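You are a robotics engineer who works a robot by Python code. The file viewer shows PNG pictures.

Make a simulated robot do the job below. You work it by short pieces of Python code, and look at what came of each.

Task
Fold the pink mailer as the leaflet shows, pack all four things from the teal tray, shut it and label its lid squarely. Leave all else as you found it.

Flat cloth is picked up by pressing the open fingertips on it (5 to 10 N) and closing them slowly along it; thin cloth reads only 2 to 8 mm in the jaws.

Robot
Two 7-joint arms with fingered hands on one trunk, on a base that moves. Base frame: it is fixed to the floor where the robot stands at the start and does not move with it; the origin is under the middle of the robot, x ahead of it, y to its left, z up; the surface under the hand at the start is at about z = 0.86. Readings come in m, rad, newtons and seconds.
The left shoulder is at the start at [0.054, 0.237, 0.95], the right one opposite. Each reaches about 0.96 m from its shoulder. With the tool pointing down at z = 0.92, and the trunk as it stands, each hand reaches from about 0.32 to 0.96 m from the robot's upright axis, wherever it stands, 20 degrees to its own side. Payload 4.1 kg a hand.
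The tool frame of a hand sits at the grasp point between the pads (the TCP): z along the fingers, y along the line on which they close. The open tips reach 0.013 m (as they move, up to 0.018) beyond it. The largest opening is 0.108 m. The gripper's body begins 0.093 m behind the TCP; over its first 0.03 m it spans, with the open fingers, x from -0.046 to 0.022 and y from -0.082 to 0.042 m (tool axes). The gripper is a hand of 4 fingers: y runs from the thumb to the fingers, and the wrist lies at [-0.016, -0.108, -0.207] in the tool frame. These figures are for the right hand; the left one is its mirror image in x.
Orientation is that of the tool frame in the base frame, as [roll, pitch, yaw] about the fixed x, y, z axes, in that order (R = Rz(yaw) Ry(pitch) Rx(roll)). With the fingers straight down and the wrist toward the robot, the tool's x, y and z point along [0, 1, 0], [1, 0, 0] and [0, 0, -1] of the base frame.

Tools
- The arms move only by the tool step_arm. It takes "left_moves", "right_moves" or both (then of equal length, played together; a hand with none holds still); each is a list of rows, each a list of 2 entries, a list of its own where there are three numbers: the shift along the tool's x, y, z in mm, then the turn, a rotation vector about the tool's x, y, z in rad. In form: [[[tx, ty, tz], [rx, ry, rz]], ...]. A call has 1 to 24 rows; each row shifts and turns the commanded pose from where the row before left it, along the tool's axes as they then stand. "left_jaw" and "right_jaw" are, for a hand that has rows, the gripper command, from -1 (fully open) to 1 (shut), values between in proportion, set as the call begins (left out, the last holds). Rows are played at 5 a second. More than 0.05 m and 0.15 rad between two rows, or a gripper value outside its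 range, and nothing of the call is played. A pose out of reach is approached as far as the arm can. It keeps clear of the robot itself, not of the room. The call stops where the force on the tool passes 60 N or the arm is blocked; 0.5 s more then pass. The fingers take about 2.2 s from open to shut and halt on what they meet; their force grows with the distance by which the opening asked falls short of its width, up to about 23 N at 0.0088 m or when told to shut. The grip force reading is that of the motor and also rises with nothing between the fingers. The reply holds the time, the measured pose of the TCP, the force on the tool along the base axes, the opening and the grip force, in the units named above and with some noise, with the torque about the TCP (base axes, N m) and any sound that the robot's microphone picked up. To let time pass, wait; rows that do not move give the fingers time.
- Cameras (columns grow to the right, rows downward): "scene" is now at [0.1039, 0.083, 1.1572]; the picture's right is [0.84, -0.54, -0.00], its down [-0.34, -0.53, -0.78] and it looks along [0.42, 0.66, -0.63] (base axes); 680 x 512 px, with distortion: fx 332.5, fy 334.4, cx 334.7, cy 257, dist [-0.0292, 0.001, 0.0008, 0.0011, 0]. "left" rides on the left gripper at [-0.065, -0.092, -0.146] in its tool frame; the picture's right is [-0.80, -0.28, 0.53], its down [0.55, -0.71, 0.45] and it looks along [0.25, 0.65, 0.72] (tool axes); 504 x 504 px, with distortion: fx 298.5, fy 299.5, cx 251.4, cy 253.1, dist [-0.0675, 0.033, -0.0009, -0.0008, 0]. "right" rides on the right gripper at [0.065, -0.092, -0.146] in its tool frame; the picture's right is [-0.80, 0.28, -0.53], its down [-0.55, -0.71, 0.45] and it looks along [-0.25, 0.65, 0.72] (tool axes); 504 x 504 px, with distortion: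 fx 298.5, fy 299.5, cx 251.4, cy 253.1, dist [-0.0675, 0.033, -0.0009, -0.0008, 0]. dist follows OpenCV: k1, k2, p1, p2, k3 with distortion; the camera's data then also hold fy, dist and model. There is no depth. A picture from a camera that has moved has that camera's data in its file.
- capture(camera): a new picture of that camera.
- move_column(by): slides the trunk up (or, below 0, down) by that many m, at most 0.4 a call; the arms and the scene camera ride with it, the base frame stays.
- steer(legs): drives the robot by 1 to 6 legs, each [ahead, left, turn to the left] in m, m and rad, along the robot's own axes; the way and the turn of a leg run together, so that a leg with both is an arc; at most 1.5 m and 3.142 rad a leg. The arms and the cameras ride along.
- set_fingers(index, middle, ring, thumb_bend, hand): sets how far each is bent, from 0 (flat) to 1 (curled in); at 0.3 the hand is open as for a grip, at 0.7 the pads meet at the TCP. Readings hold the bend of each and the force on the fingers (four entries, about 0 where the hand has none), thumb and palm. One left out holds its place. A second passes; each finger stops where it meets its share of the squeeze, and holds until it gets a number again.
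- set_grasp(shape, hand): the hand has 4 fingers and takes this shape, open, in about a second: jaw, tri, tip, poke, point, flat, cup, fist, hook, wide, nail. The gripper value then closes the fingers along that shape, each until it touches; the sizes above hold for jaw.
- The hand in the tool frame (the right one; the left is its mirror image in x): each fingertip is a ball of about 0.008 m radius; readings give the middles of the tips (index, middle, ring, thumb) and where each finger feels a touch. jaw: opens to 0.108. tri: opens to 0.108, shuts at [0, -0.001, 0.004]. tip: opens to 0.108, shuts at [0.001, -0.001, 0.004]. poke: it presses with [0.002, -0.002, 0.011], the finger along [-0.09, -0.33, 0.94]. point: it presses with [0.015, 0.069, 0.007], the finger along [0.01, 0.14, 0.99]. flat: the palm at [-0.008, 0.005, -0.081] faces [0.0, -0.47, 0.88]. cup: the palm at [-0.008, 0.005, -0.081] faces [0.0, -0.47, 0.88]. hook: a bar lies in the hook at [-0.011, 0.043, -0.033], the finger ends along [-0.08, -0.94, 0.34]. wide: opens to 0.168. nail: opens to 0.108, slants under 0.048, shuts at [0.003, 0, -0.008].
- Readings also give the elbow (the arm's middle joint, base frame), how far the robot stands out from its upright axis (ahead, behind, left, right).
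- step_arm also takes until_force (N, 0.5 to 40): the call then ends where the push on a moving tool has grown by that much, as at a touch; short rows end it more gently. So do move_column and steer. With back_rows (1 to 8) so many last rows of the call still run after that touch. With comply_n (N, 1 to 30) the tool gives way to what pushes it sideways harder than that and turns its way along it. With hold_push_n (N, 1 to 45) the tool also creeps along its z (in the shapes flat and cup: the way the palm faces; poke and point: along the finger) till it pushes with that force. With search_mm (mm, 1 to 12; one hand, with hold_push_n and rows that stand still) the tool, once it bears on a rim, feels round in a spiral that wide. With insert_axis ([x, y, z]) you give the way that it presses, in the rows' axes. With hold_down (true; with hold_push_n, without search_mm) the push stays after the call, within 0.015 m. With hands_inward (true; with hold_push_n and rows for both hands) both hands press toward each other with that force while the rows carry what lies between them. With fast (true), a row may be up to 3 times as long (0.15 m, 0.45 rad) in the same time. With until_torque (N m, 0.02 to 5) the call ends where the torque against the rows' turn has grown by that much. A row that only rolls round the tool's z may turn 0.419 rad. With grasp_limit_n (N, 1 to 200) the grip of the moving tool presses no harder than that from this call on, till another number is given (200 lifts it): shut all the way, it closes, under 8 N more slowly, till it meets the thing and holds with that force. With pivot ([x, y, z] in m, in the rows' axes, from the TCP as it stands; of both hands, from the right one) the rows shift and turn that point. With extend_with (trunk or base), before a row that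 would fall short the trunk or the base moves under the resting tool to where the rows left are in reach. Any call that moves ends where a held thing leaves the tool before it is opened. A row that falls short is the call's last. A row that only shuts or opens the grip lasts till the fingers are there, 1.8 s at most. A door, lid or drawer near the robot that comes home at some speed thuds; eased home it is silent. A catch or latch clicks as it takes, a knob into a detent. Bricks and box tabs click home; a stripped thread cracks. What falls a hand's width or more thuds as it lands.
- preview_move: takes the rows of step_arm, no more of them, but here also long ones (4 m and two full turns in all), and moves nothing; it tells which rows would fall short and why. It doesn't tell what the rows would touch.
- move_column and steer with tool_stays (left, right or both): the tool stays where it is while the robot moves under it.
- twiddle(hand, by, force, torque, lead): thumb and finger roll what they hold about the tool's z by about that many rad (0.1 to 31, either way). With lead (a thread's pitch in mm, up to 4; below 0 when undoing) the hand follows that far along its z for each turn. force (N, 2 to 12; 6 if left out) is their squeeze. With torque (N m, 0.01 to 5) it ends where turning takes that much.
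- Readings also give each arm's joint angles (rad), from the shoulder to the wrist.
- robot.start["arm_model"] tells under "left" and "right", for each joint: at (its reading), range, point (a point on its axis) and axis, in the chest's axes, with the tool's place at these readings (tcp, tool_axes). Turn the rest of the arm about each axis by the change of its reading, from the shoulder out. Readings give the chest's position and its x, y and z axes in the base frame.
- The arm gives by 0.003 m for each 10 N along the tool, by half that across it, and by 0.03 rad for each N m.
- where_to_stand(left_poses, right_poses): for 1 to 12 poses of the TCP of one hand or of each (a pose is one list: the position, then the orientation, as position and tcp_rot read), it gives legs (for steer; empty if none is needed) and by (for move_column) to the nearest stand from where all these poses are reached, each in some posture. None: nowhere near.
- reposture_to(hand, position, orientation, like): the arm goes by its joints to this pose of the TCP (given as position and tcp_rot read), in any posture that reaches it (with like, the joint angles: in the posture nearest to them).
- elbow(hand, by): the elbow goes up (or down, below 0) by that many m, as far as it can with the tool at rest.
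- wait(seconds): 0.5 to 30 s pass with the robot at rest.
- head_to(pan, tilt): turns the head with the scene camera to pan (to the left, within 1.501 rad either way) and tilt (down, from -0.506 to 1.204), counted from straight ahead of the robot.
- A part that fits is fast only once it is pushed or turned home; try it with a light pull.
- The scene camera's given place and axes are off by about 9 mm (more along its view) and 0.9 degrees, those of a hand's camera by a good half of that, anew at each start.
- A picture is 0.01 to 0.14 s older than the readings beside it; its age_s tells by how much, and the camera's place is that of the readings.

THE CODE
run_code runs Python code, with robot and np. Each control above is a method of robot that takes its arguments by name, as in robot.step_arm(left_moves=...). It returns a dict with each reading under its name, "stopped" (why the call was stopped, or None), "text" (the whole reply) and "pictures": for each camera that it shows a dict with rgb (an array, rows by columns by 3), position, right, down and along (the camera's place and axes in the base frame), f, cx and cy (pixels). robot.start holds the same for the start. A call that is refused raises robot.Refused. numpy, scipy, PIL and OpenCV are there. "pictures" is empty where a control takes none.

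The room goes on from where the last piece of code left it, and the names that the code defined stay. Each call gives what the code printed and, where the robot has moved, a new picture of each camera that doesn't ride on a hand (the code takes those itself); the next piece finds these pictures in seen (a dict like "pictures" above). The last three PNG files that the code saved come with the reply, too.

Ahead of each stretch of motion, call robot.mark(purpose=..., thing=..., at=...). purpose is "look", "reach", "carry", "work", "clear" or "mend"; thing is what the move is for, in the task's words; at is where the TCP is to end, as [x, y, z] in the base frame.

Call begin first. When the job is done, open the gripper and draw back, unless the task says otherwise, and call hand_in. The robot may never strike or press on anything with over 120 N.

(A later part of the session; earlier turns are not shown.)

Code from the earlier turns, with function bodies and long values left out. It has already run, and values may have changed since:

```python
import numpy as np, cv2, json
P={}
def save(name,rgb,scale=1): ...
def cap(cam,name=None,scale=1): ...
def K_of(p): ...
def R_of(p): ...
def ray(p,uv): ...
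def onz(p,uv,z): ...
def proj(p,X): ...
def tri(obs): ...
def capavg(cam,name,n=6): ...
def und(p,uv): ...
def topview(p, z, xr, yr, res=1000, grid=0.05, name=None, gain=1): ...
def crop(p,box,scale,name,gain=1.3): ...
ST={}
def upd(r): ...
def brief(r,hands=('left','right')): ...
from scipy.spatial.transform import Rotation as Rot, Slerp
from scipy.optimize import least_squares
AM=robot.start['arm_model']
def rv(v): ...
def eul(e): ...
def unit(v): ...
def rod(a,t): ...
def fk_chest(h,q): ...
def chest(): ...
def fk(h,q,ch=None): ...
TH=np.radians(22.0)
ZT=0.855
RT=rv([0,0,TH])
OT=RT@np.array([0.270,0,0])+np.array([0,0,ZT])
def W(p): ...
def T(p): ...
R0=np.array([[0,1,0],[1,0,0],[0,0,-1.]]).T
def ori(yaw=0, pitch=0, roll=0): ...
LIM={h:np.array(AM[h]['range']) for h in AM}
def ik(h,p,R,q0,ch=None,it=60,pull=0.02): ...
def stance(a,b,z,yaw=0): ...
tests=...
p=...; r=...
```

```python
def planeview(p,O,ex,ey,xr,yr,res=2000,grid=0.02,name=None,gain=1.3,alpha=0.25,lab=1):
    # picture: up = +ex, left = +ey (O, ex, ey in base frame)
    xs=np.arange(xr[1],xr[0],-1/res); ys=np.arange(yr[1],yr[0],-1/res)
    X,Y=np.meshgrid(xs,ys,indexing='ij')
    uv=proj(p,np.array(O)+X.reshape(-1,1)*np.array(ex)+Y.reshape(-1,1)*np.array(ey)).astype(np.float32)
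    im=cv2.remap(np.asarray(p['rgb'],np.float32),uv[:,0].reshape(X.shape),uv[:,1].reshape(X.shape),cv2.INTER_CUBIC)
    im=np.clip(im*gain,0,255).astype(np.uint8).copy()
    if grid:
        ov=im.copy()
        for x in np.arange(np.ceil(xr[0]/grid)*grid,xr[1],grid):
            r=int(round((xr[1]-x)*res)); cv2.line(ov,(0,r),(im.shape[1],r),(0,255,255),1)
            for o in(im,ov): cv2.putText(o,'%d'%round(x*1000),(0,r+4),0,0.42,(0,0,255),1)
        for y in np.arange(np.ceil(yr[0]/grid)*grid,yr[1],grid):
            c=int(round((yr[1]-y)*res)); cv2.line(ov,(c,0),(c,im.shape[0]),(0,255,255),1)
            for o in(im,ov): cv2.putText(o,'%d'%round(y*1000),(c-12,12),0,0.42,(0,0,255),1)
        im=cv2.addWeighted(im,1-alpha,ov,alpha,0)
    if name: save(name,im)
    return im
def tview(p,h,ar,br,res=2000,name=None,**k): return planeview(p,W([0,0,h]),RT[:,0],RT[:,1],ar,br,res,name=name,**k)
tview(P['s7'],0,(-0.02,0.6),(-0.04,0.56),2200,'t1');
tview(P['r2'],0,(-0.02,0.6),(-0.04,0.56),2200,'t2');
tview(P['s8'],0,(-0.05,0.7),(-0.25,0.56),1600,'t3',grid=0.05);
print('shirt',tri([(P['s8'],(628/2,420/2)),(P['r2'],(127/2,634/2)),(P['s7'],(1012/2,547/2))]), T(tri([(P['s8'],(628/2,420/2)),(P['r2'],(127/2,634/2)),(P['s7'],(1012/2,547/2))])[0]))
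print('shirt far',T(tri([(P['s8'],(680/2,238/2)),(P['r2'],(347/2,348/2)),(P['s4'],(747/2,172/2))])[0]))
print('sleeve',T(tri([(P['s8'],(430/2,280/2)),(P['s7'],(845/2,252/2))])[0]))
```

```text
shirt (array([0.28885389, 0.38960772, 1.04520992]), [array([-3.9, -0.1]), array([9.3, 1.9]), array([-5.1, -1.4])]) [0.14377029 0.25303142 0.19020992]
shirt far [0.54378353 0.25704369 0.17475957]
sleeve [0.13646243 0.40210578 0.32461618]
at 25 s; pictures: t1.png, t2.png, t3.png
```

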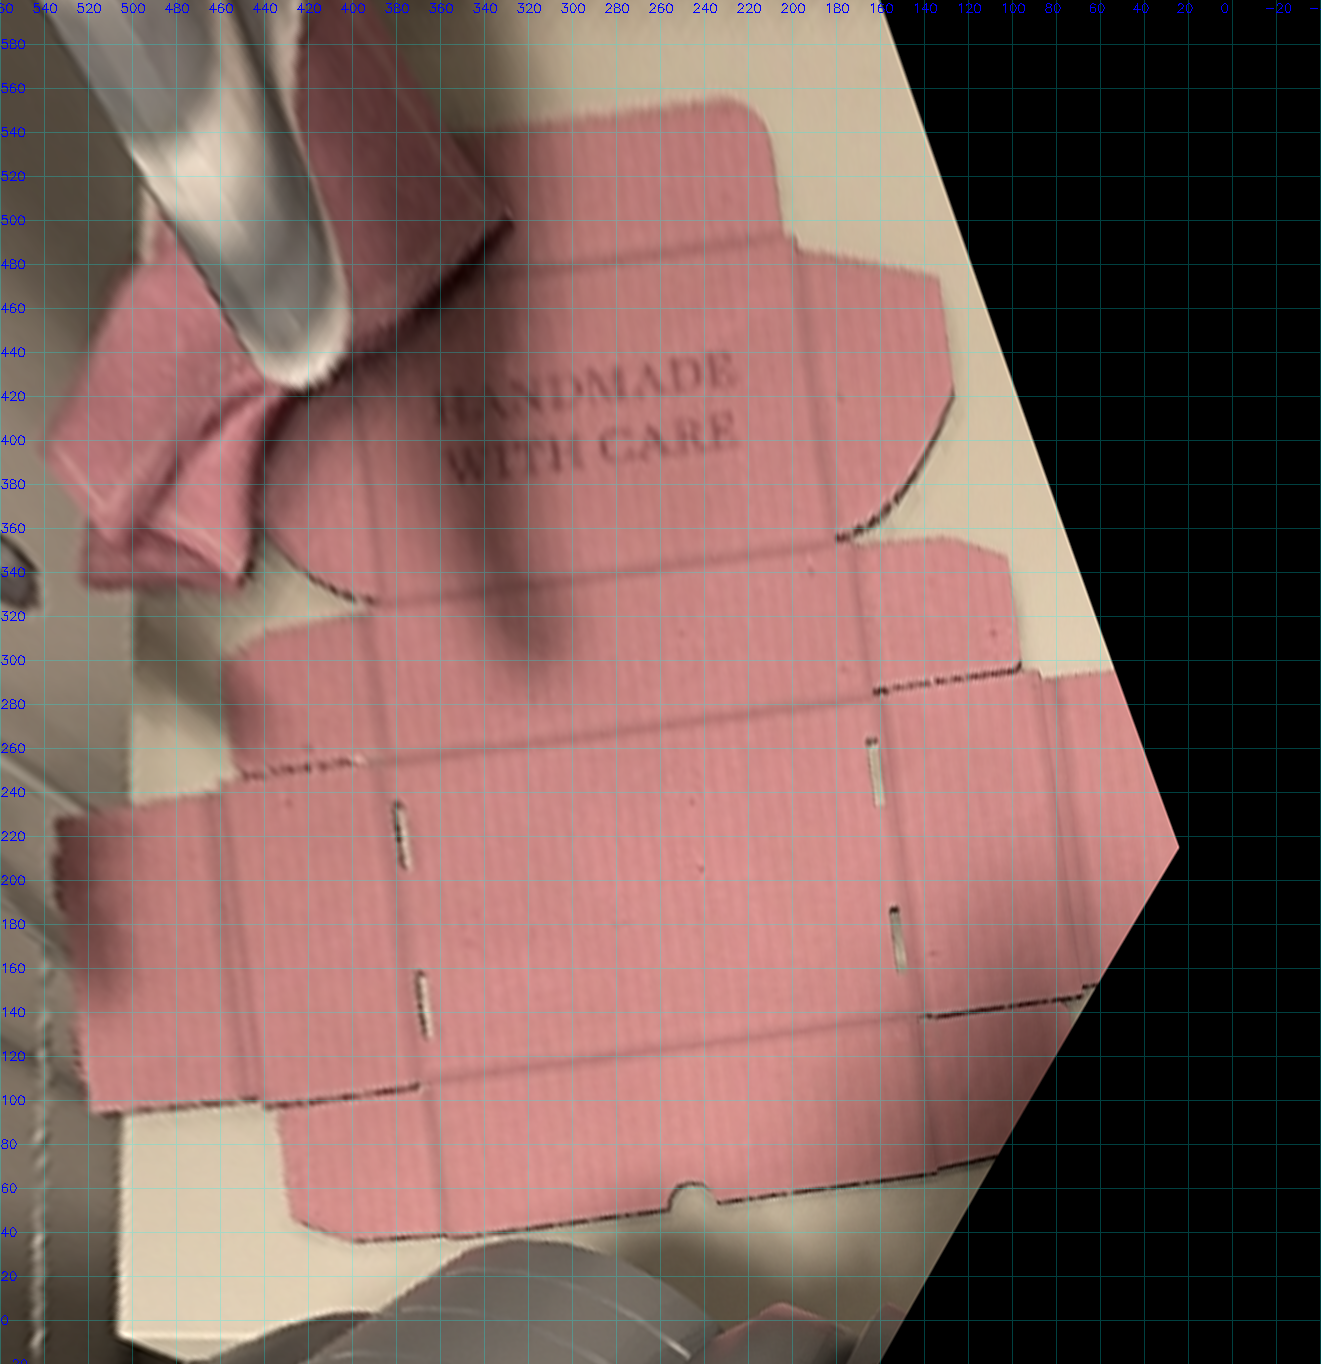

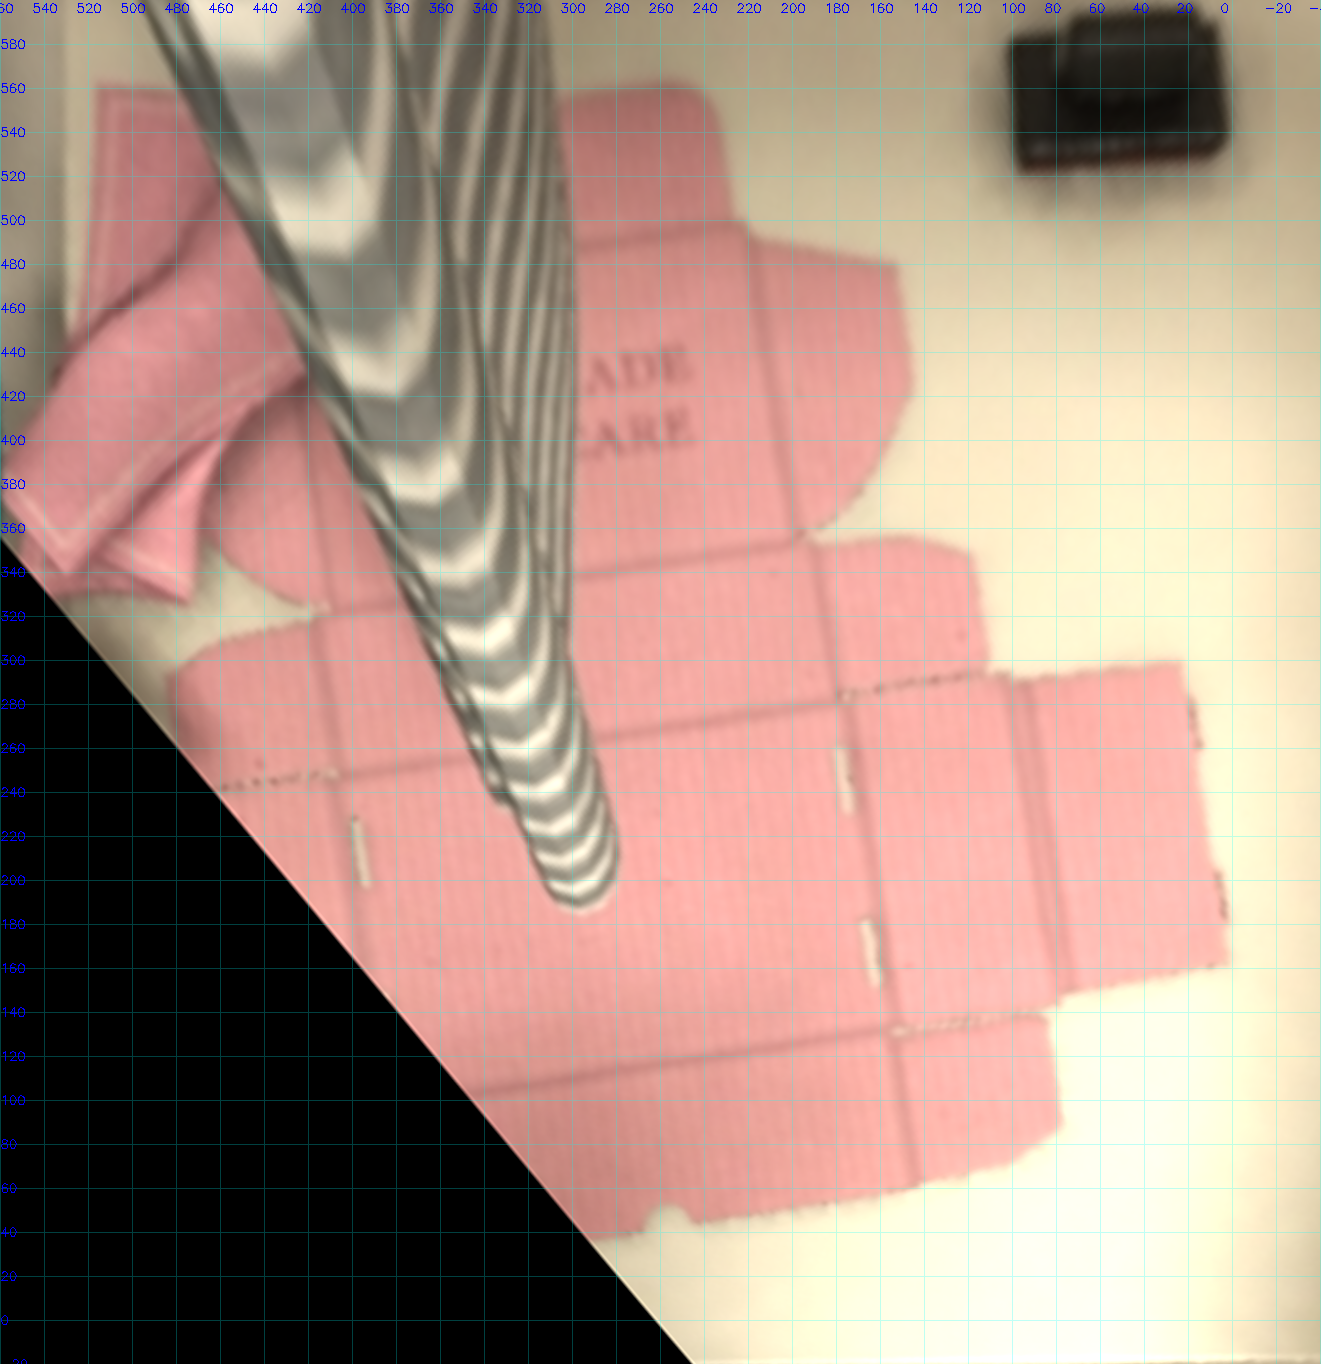

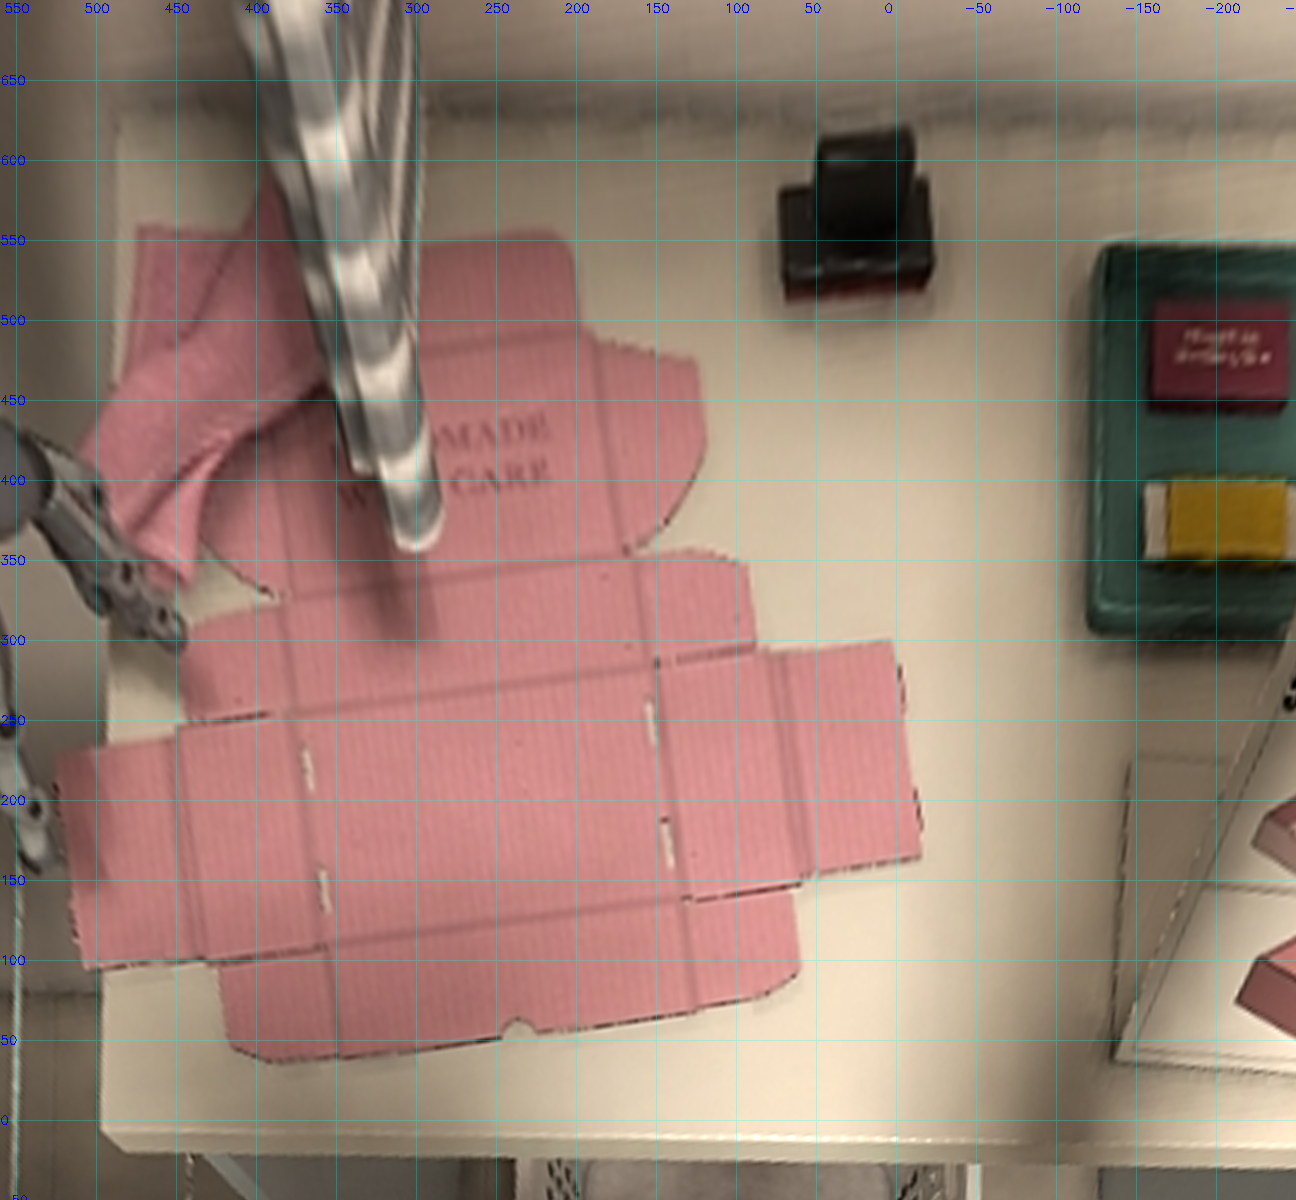

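```python
def px2t(c,r): return np.array([0.6-r/2200,0.56-c/2200])
feat_px=[(402,836),(424,1005),(875,772),(897,938),(692,1190),(419,1086),(925,1016),(875,691),(368,762),(838,538),(378,602),(939,278),(953,397),(793,240),(1018,666),(1007,556),(293,1217),(93,1111),(265,1103),(1082,992),(1040,673),(220,785),(745,105),(936,1171),(447,1237)]
feats=[px2t(*f) for f in feat_px]+[np.array([0.304,0.012]),np.array([0.168,-0.006]),np.array([0.093,0.069])]
def patch(p,ab,half,res=1000,h=0):
    im=tview(p,h,(ab[0]-half,ab[0]+half-1e-9),(ab[1]-half,ab[1]+half-1e-9),res,grid=0,gain=1).astype(np.float32)
    return cv2.GaussianBlur(im[...,1],(0,0),1.0*res/1000)
def match(pa,pb,ab,off=(0,0),half=0.016,srch=0.012,res=1000):
    t=patch(pa,ab,half,res); s=patch(pb,np.array(ab)+off,half+srch,res)
    if (t==0).any() or (s==0).mean()>0.3: return None,0
    m=cv2.matchTemplate(s,t,cv2.TM_CCOEFF_NORMED); _,v,_,(c,r)=cv2.minMaxLoc(m)
    if not(0<c<m.shape[1]-1 and 0<r<m.shape[0]-1): return None,0
    dc=0.5*(m[r,c-1]-m[r,c+1])/(m[r,c-1]-2*m[r,c]+m[r,c+1]); dr=0.5*(m[r-1,c]-m[r+1,c])/(m[r-1,c]-2*m[r,c]+m[r+1,c])
    return np.array(ab)+off+np.array([srch-(r+dr)/res,srch-(c+dc)/res]),v
OBS=[]
camof=lambda n:{'s':'scene','l':'left','r':'right'}[n[0]]
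for i,f in enumerate(feats):
    ref='s7' if i<len(feat_px) else 's4'
    OBS.append((ref,i,proj(P[ref],W([f[0],f[1],0]))[0]))
    for n,off in(('s0',(0,0)),('s1',(0,-.005)),('s3',(0,0)),('s4',(0,0)),('s6',(0,-.005)),('s8',(0,-0.008)),('l0',(0.006,0.006)),('r2',(-0.003,0.016))):
        if n==ref: continue
        q,v=match(P[ref],P[n],f,np.array(off),srch=0.02)
        if v>0.85: OBS.append((n,i,proj(P[n],W([q[0],q[1],0]))[0]))
from collections import Counter
print(Counter(o[0] for o in OBS))
a=crop(P['r2'],(180,200,330,300),8,None); save('c1',a)
a=crop(P['l0'],(170,200,320,300),8,None); save('c2',a)
a=np.hstack([crop(P['s4'],(40,140,100,200),8,None),crop(P['s4'],(140,120,200,180),8,None),crop(P['s6'],(265,45,325,105),8,None)])
b=np.hstack([crop(P['s7'],(320,210,380,270),8,None),crop(P['s7'],(400,210,460,270),8,None),crop(P['s8'],(380,0,440,60),8,None)])
save('c3',np.vstack([a,b]))
```

```text
Counter({'s7': 25, 's0': 19, 's4': 17, 's3': 14, 's8': 14, 's6': 13, 's1': 12, 'r2': 10, 'l0': 9})
at 25 s; pictures: c1.png, c2.png, c3.png
```

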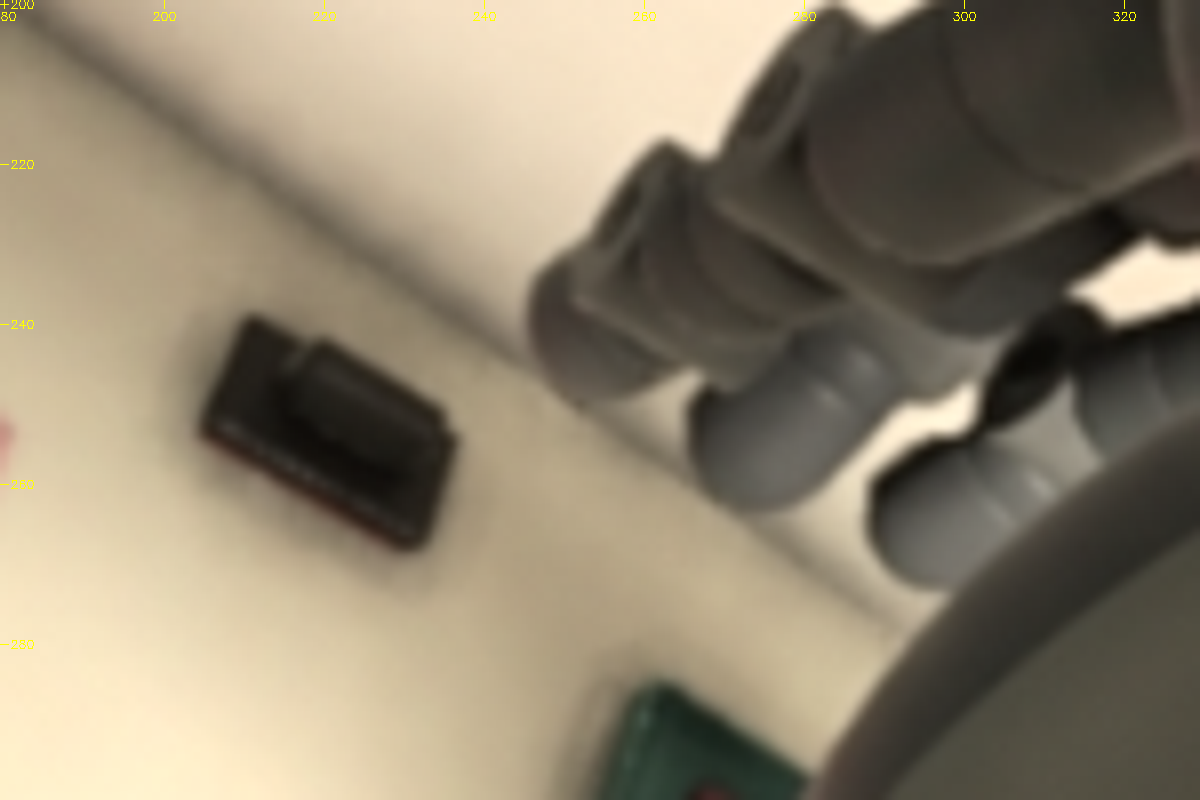

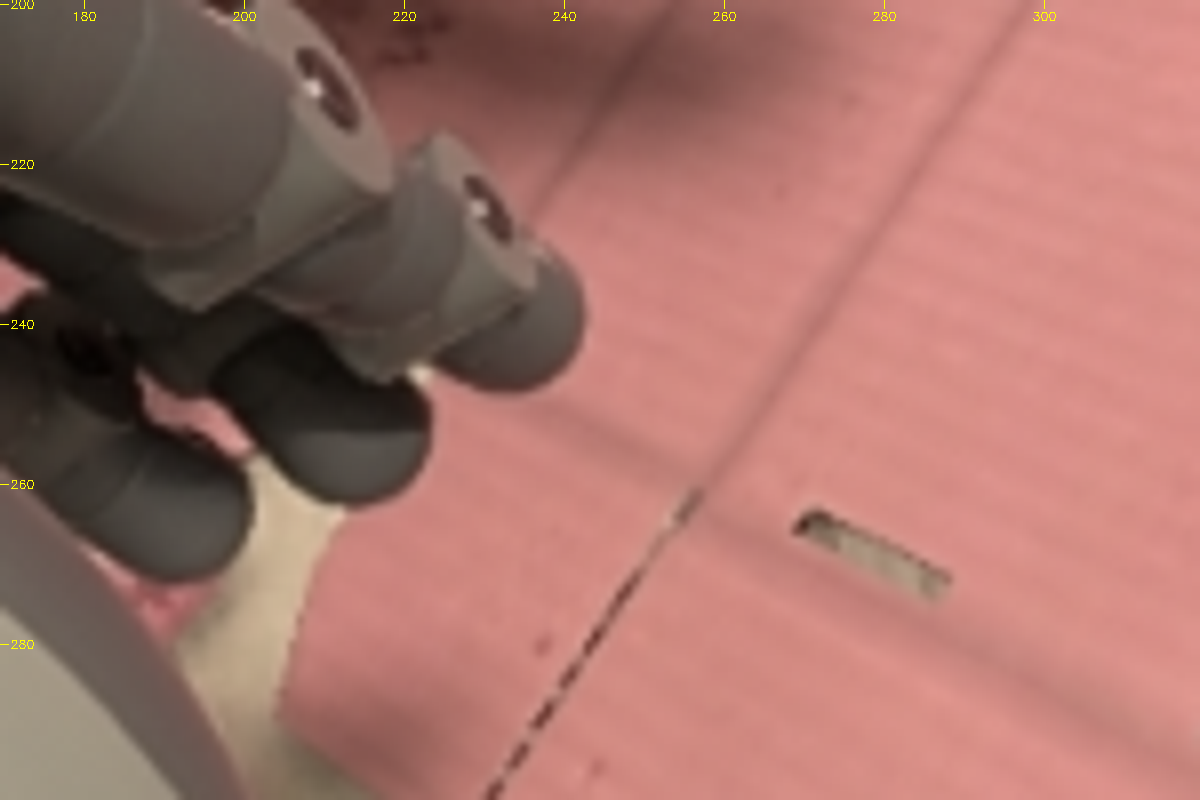

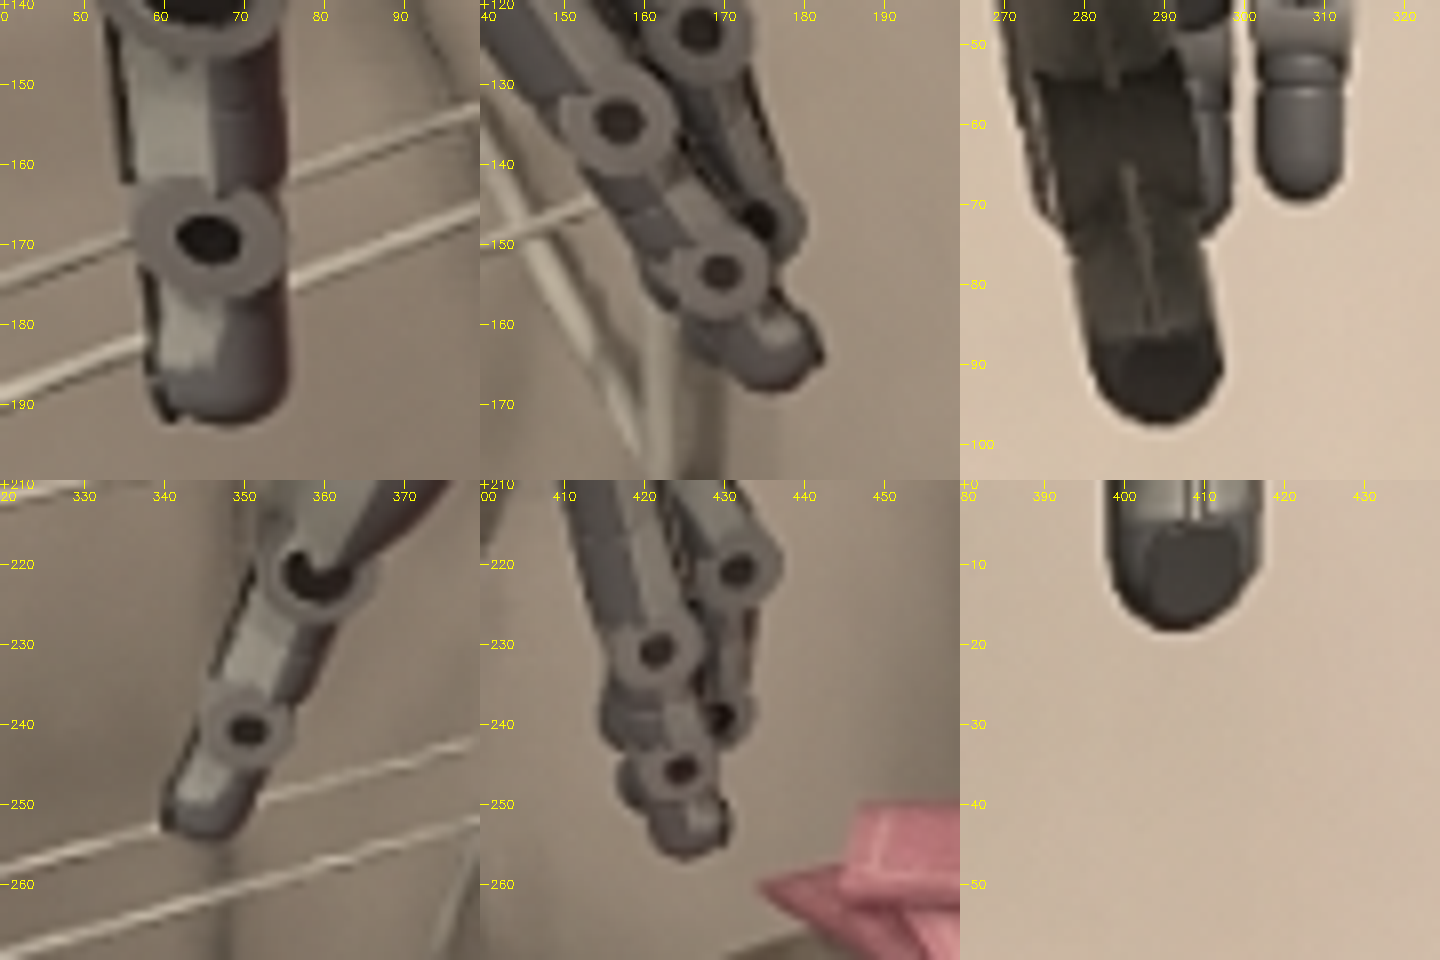

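```python
LT=np.array(robot.start['left_fingertips']); RTi=np.array(robot.start['right_fingertips'])
def tips(pos,rot,t): return np.array(pos)+t@eul(rot).T
L0=tips([0.1887,0.5286,1.0077],[-3.141,0.002,1.57],LT)
R6=tips([0.5606,0.0164,1.1689],[-3.139,0,1.572],RTi); R8=tips([0.2898,0.2663,1.3987],[-3.139,0.001,1.956],RTi)
KN=[('r2',R8[0],(255,240.5),.7),('r2',R8[1],(274.5,254.3),.7),('r2',R8[2],(297.3,264),.7),('r2',R8[3],(210,436),3),
('l0',L0[0],(233.3,239.2),.7),('l0',L0[1],(214,253.3),.7),('l0',L0[2],(191.6,263),.7),('l0',L0[3],(270,437),3),
('s4',L0[3],(67.5,185),1.5),('s4',L0[0],(175.7,162.7),1.5),('s6',R6[3],(289,89.3),1.5),('s6',R6[2],(307,64),1.5),('s7',L0[3],(345.3,249.3),1.5),('s7',L0[0],(425.3,251.7),1.5),('s8',R8[3],(407.5,9),2)]
RAW={n:dict(p) for n,p in P.items()}
def corr(p,c):
    R=R_of(p); q=dict(p); q['position']=np.array(p['position'])+c[3:6]@R
    Rn=rv(c[:3]).T@R; q['right'],q['down'],q['along']=Rn; return q
def solveBA(OBS,KN,nf,f0,zfix=None):
    names=sorted({o[0] for o in OBS}|{k[0] for k in KN}); ci={'scene':0,'left':1,'right':2}
    G={n:([o[1] for o in OBS if o[0]==n],np.array([o[2] for o in OBS if o[0]==n])) for n in names}
    def res(x):
        C=x[:18].reshape(3,6); h=x[18]; F=x[19:19+2*nf].reshape(-1,2); E=x[19+2*nf:].reshape(-1,6); out=[]
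        for j,n in enumerate(names):
            p=corr(RAW[n],C[ci[camof(n)]]+E[j]); idx,uv=G[n]
            if len(idx): out.append(((proj(p,W(np.c_[F[idx],np.full(len(idx),h)]))-uv)/0.5).ravel())
            for k in KN:
                if k[0]==n: out.append((proj(p,k[1])[0]-k[2])/k[3])
        out.append((C/np.array([[.01]*3+[.005,.005,.008],[.006]*3+[.003,.003,.005],[.006]*3+[.003,.003,.005]])).ravel())
        out.append((E/np.array([.0015]*3+[.0006]*3)).ravel())
        out.append([(h-zfix)/0.0003 if zfix is not None else h/0.01])
        return np.concatenate(out)
    x0=np.r_[np.zeros(19),np.ravel(f0),np.zeros(6*len(names))]
    s=least_squares(res,x0,loss='soft_l1',x_scale=0.01)
    x=s.x; print('rms',np.sqrt(np.mean(s.fun**2)),'h',x[18]); print(np.round(x[:18].reshape(3,6)*1000,1))
    return dict(zip(('scene','left','right'),x[:18].reshape(3,6))),x[18],x[19:19+2*nf].reshape(-1,2)
CAL,hh,FE=solveBA(OBS,KN,len(feats),np.array(feats))
for n in RAW: P[n]=corr(RAW[n],CAL[camof(n)])
for k in KN: print(k[0],np.round(proj(P[k[0]],k[1])[0]-k[2],1),end=' ')
cen=FE[:4].mean(0); d=(FE[2]+FE[3]-FE[0]-FE[1]); yaw=np.arctan2(d[0],-d[1]); print('\ncentre',cen,'yaw',np.degrees(yaw))
print(np.round((FE-cen)@rv([0,0,yaw])[:2,:2]*1000,1).tolist())
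```

```text
rms 0.6819307218111462 h 0.00500369234339535
[[  4.7 -13.2 -14.5   1.2  -1.  -12.6]
 [ -0.1   3.9  -6.3   3.9   2.8   4.4]
 [ -5.3  14.7  -4.8   2.1  -1.8   4.8]]
r2 [-0.  -0.3] r2 [ 0.7 -0.1] r2 [-0.5  0.7] r2 [ 5.6 -6.1] l0 [0.5 0.6] l0 [ 0.  -0.1] l0 [0.1 0.3] l0 [-1.2 -5.5] s4 [-0.6  0.1] s4 [-1.3  0.3] s6 [-0.  -0.3] s6 [ 0.5 -0.3] s7 [0.8 0.1] s7 [-0.3  0.3] s8 [-1.  -2.4] 
centre [0.19730994 0.26582934] yaw 8.983039332023077
[[39.3, 109.7], [-39.3, 110.1], [39.0, -110.1], [-39.0, -109.7], [-141.4, -0.5], [-76.4, 117.1], [-76.7, -117.4], [75.9, -115.3], [75.9, 120.7], [149.2, -108.2], [149.2, 106.7], [262.9, -170.9], [207.7, -170.0], [289.7, -106.9], [78.3, -182.1], [129.5, -184.4], [-127.9, 183.2], [-66.9, 267.6], [-74.4, 188.8], [-75.7, -190.6], [73.8, -191.7], [75.2, 190.3], [356.2, -92.7], [-148.2, -111.9], [-147.2, 114.1], [68.1, -264.9], [-72.0, -263.7], [-137.2, -178.2]]
at 25 s; pictures: none, as the robot has not moved
```

```python
_capavg=capavg
def capavg(cam,name,n=4):
    p=_capavg(cam,name,n); RAW[name]=p; q=corr(p,CAL[cam]); q['ST']=dict(ST); P[name]=q; return q
ZT=0.8585; OT=RT@np.array([0.270,0,0])+np.array([0,0,ZT])
def bview(p,box,h,ar,br,res=2000,name=None,**k):
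    Rb=RT@rv([0,0,np.radians(box[2])]); return planeview(p,W([box[0],box[1],h]),Rb[:,0],Rb[:,1],ar,br,res,name=name,**k)
box=[0.1973,0.2658,8.98]
bview(P['s7'],box,0.0015,(-0.17,0.38),(-0.29,0.29),2400,'t1',grid=0.01,alpha=0.15);
bview(P['s4'],box,0.0015,(-0.17,0.38),(-0.29,0.29),2400,'t2',grid=0.01,alpha=0.15);
tview(P['s8'],0,(-0.05,0.7),(-0.25,0.56),1600,'t3',grid=0.05);
print('shirt',T(tri([(P['s8'],(628/2,420/2)),(P['r2'],(127/2,634/2)),(P['s7'],(1012/2,547/2))])[0]))
print('shirt far',T(tri([(P['s8'],(680/2,238/2)),(P['r2'],(347/2,348/2)),(P['s4'],(747/2,172/2))])[0]))
print('sleeve',T(tri([(P['s8'],(430/2,280/2)),(P['s7'],(845/2,252/2))])[0]))
print('leaflet TL',T(tri([(P['s8'],(1082/2,376/2)),(P['s6'],(520/2,280/2)),(P['s1'],(790/2,80/2))])[0]))
print('leaflet TR',T(tri([(P['r2'],(903/2,988/2)),(P['s6'],(1097/2,200/2))])[0]))
```

```text
shirt [0.14653392 0.25308154 0.19104293]
shirt far [0.53207214 0.25942692 0.18565072]
sleeve [0.14138375 0.41716005 0.32588681]
leaflet TL [ 0.18689217 -0.13924122  0.26611904]
leaflet TR [ 0.16259471 -0.55409167  0.26862444]
at 25 s; pictures: t1.png, t2.png, t3.png
```

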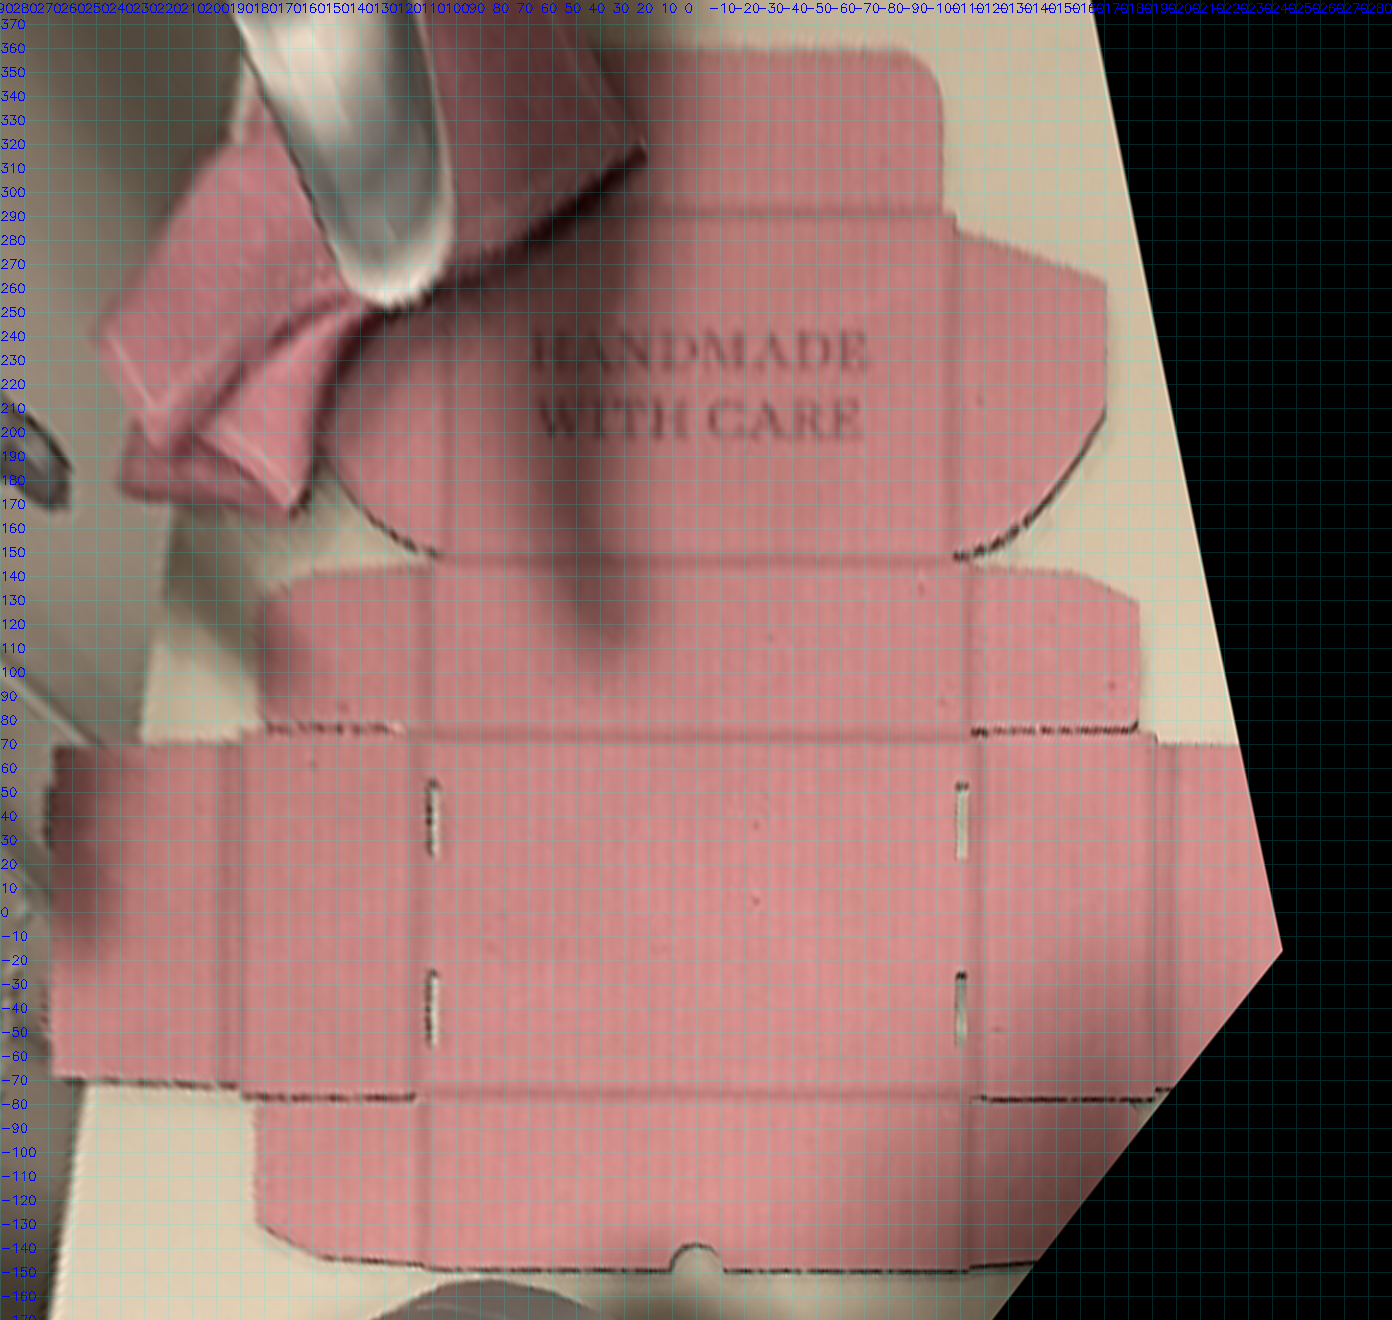

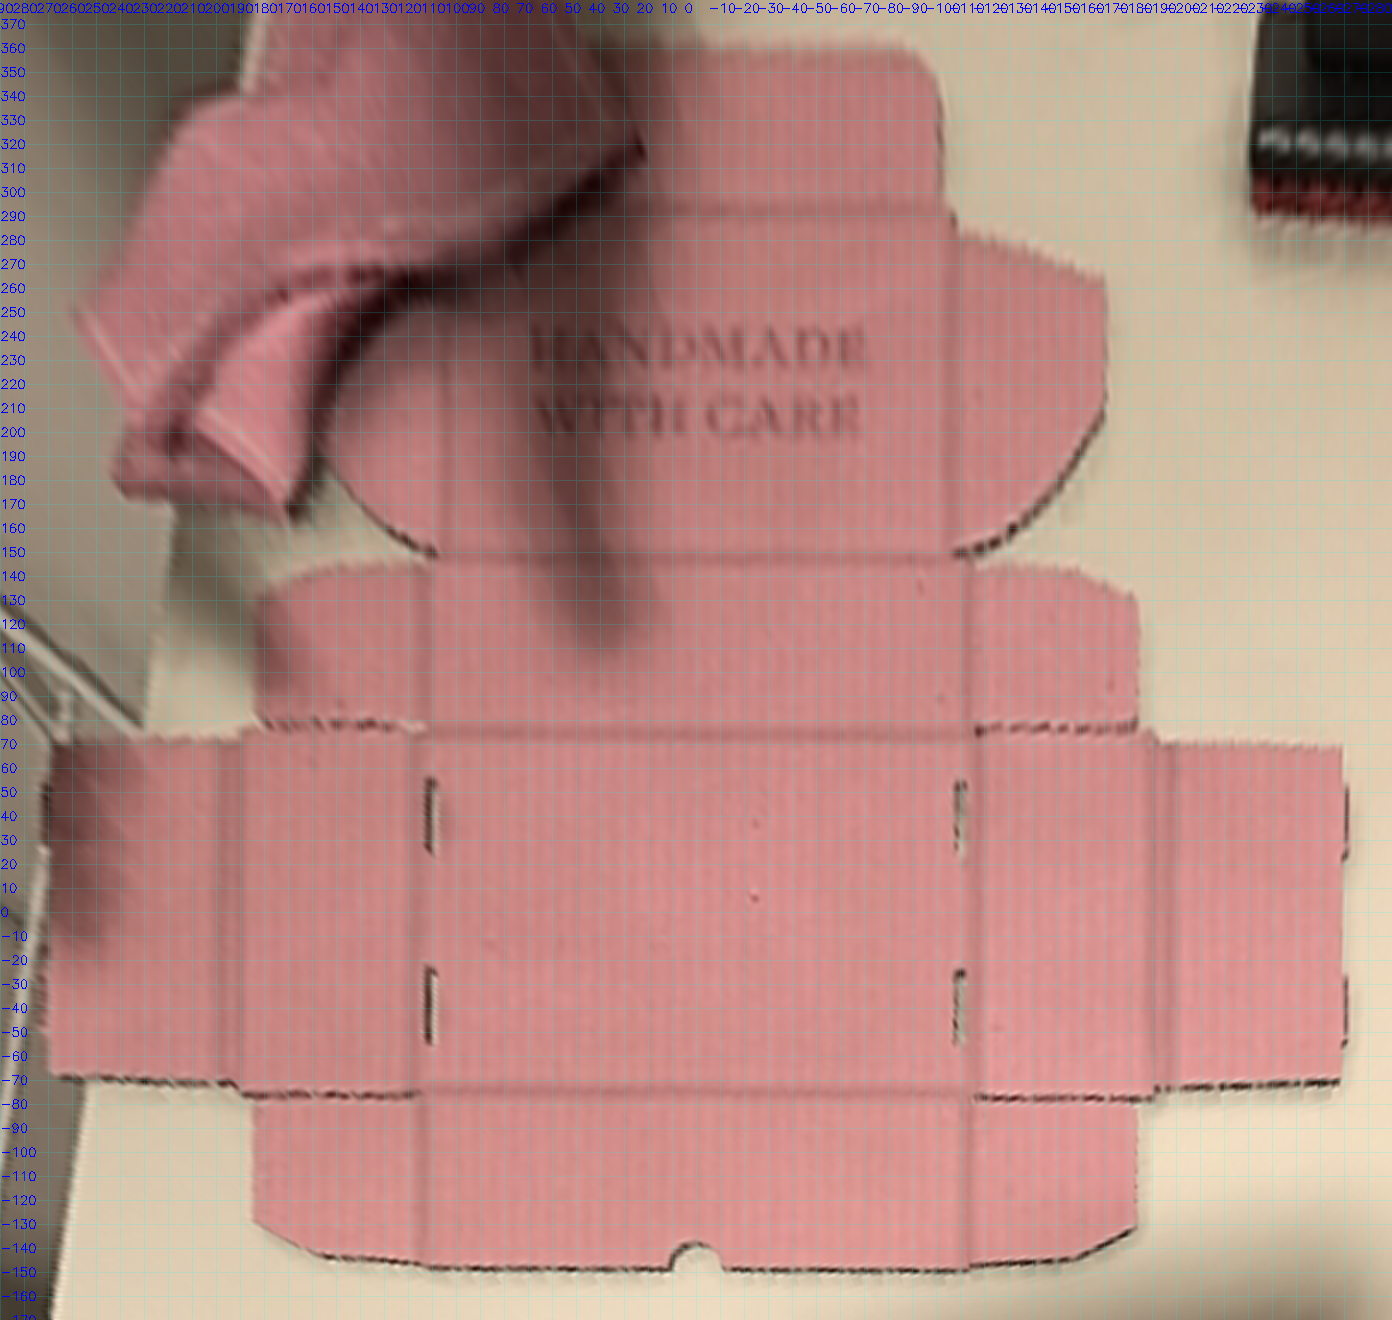

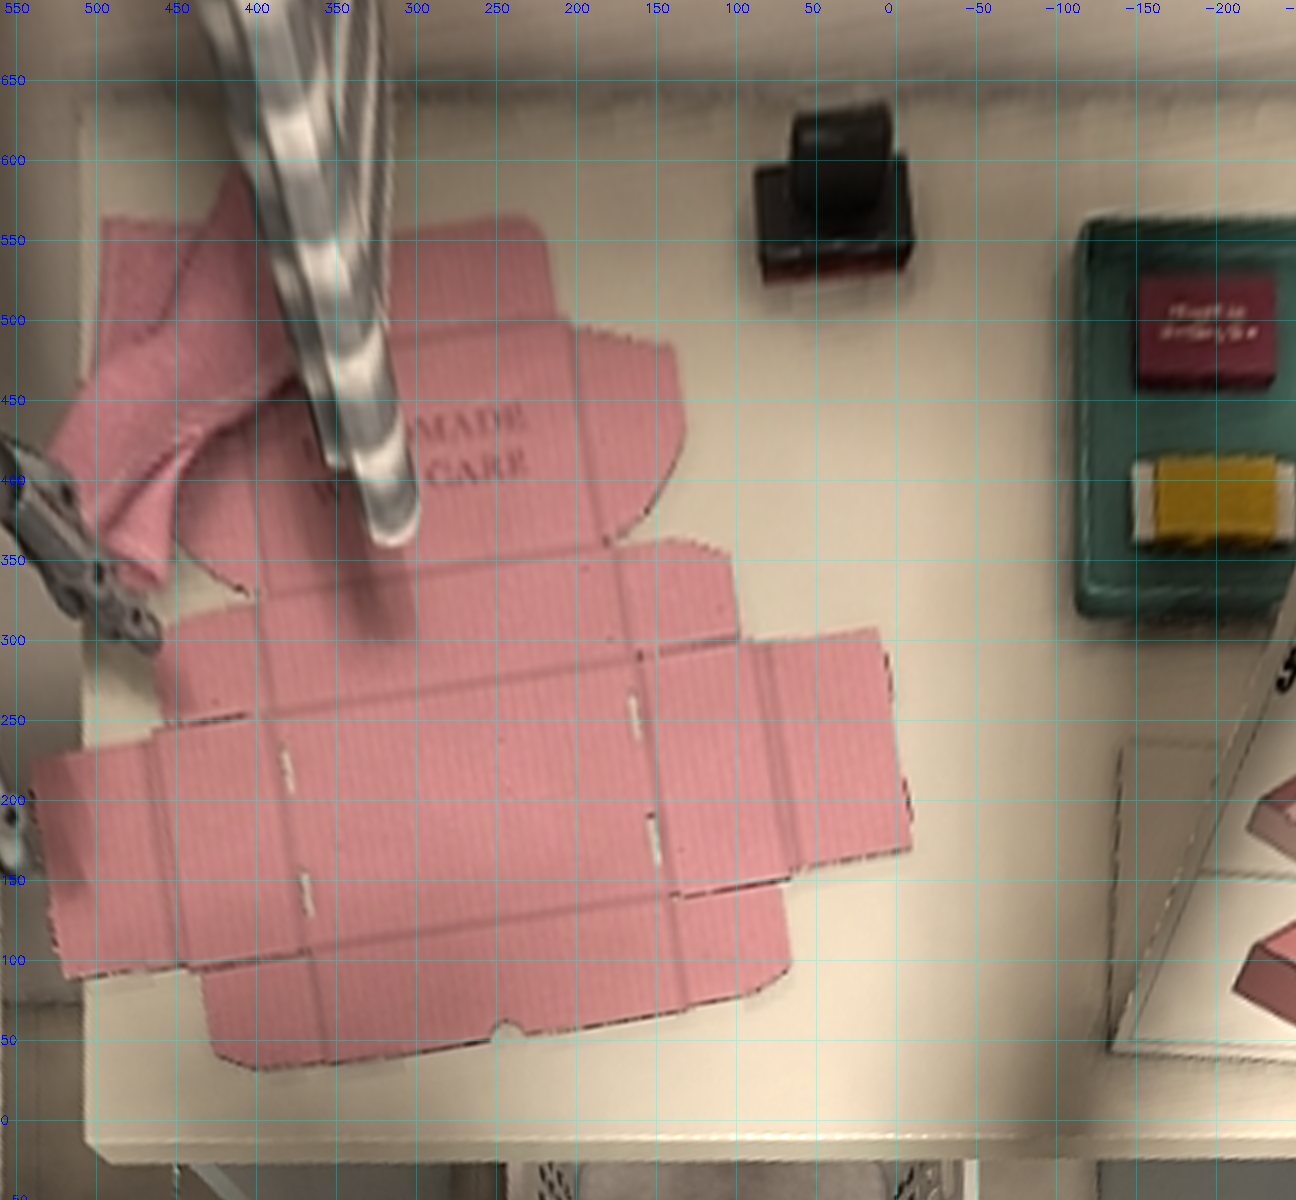

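```python
# hand outline in the tool frame from the side view s4 (left hand)
p0=np.array([0.1887,0.5286,1.0077]); Rl=eul([-3.141,0.002,1.57])
planeview(P['s4'],p0+Rl@np.array([-0.01,0,0]),-Rl[:,2],-Rl[:,1],(-0.03,0.22),(-0.1,0.15),3000,name='c1',grid=0.02)
planeview(P['s7'],p0+Rl@np.array([-0.0,0,0]),-Rl[:,2],-Rl[:,1],(-0.03,0.34),(-0.1,0.24),2500,name='c2',grid=0.02)
def family(h,p,R,ch=None,n=40,seed=0):
    rng=np.random.default_rng(seed); out=[]
    for i in range(n):
        q0=rng.uniform(*LIM[h].T); q,e,m=ik(h,W(p),RT@R,q0,ch,it=50,pull=0.02)
        if e<1e-3 and not any(np.abs(q-o[0]).max()<0.3 for o in out): out.append((q,m,T(fk(h,q,ch)[2][3])))
    for q,m,el in sorted(out,key=lambda o:-o[1])[:7]: print('  ',np.round(q,2),'m %.2f'%m,'elbow',np.round(el,2))
print('left start'); family('left',[0.10,0.43,0.02],ori(-22,-6))
print('left front lift'); family('left',[-0.09,0.36,-0.07],ori(-52,60))
print('left hold'); family('left',[0.0,0.25,0.01],ori(-52,-6))
print('right start'); family('right',[0.23,0.17,0.02],ori(85,-6))
print('right ear'); family('right',[-0.04,0.05,0.0],ori(38,90))
```

```text
left start
   [ 1.22  1.34 -1.89  2.08  0.52 -0.55  1.26] m 0.43 elbow [-0.17  0.68  0.43]
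   [ 0.34  1.   -0.58  2.1   0.77 -1.18  0.5 ] m 0.42 elbow [-0.26  0.66  0.21]
   [ 0.23  0.44 -0.09  2.06  0.55 -1.63  0.01] m 0.37 elbow [-0.27  0.51  0.07]
   [ 0.89  1.31 -1.22  1.78 -1.96  0.7  -2.71] m 0.29 elbow [-0.19  0.69  0.37]
   [ 1.49  1.28 -2.28  2.02  0.25 -0.4   1.64] m 0.29 elbow [-0.14  0.66  0.47]
   [ 0.68  1.25 -0.92  1.78 -1.99  0.84 -2.81] m 0.19 elbow [-0.21  0.69  0.33]
   [ 0.28  0.21  0.43  1.86 -2.69  1.75  2.57] m 0.17 elbow [-0.25  0.44  0.05]
left front lift
   [ 0.02  1.13 -1.27  1.81  0.69  0.96 -0.17] m 0.71 elbow [-0.37  0.69  0.21]
   [ 0.34  1.18 -1.71  1.85  0.94  1.14 -0.37] m 0.67 elbow [-0.3   0.7   0.24]
   [-0.4   0.25  0.08  1.48 -0.94  1.25  1.05] m 0.66 elbow [-0.52  0.45  0.05]
   [-0.43  0.49  0.05  1.8   2.34 -1.02 -1.87] m 0.52 elbow [-0.53  0.53  0.09]
   [-0.35  0.03  0.49  1.86  1.89 -1.47 -1.58] m 0.43 elbow [-0.5   0.38  0.03]
   [-0.23 -0.12  0.65  1.45 -1.44  1.69  1.22] m 0.28 elbow [-0.45  0.33  0.02]
   [-0.09 -0.29  0.97  1.88  1.62 -1.93 -1.5 ] m 0.08 elbow [-0.4   0.28  0.03]
left hold
   [ 1.51  0.98 -1.95  2.06 -2.31  0.51 -2.22] m 0.45 elbow [-0.05  0.57  0.46]
   [ 1.52  0.99 -2.3   2.23  0.05 -0.52  1.6 ] m 0.26 elbow [-0.06  0.58  0.45]
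   [ 1.72  0.84 -2.19  2.1  -2.61  0.44 -1.75] m 0.26 elbow [-0.03  0.51  0.51]
   [ 0.16  0.2  -0.03  2.07 -2.53  1.77  2.58] m 0.24 elbow [-0.29  0.43  0.04]
   [ 0.16  0.3  -0.43  2.3   0.53 -1.73 -0.13] m 0.22 elbow [-0.3   0.46  0.04]
   [ 0.9   1.05 -1.22  2.04 -2.12  0.87 -2.79] m 0.21 elbow [-0.13  0.64  0.31]
   [ 1.16  1.08 -1.83  2.31  0.42 -0.73  1.06] m 0.21 elbow [-0.11  0.63  0.37]
right start
   [ 1.11  0.32 -1.01  1.21  1.36 -1.13 -0.55] m 0.72 elbow [-0.02 -0.14  0.26]
   [ 1.17  0.31 -1.09  0.75 -1.48  1.07  2.12] m 0.71 elbow [-0.01 -0.13  0.28]
   [ 1.    0.15 -0.45  0.77 -2.1   1.34  2.07] m 0.55 elbow [-0.04 -0.1   0.22]
   [ 1.6   0.35 -1.89  1.15  2.34 -0.59 -0.79] m 0.52 elbow [ 0.02 -0.1   0.42]
   [ 0.9  -0.02 -0.35  1.13  0.77 -1.54 -0.8 ] m 0.38 elbow [-0.07 -0.05  0.18]
   [ 1.64  0.31 -2.37  1.    0.12  0.58  1.59] m 0.19 elbow [ 0.02 -0.09  0.42]
   [ 1.81  0.08 -2.53  0.88 -2.76 -0.68 -1.46] m 0.04 elbow [-0.    0.    0.46]
right ear
   [ 0.1   0.66 -1.29  1.75  0.78  1.21 -0.57] m 0.76 elbow [-0.34 -0.33  0.08]
   [-0.38 -0.05  0.03  1.72  2.44 -1.16 -2.26] m 0.35 elbow [-0.5  -0.1   0.04]
   [-0.37 -0.08 -0.22  1.46 -0.59  1.19  0.51] m 0.32 elbow [-0.5  -0.08  0.03]
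   [ 0.43  0.69 -1.57  1.42 -2.08 -1.52  2.73] m 0.27 elbow [-0.23 -0.33  0.12]
   [ 0.66  0.63 -1.96  1.39 -1.81 -1.78  2.63] m 0.23 elbow [-0.16 -0.3   0.15]
   [ 0.22  0.68 -1.22  1.45 -2.33 -1.32  2.87] m 0.14 elbow [-0.29 -0.33  0.1 ]
at 25 s; pictures: c1.png, c2.png
```

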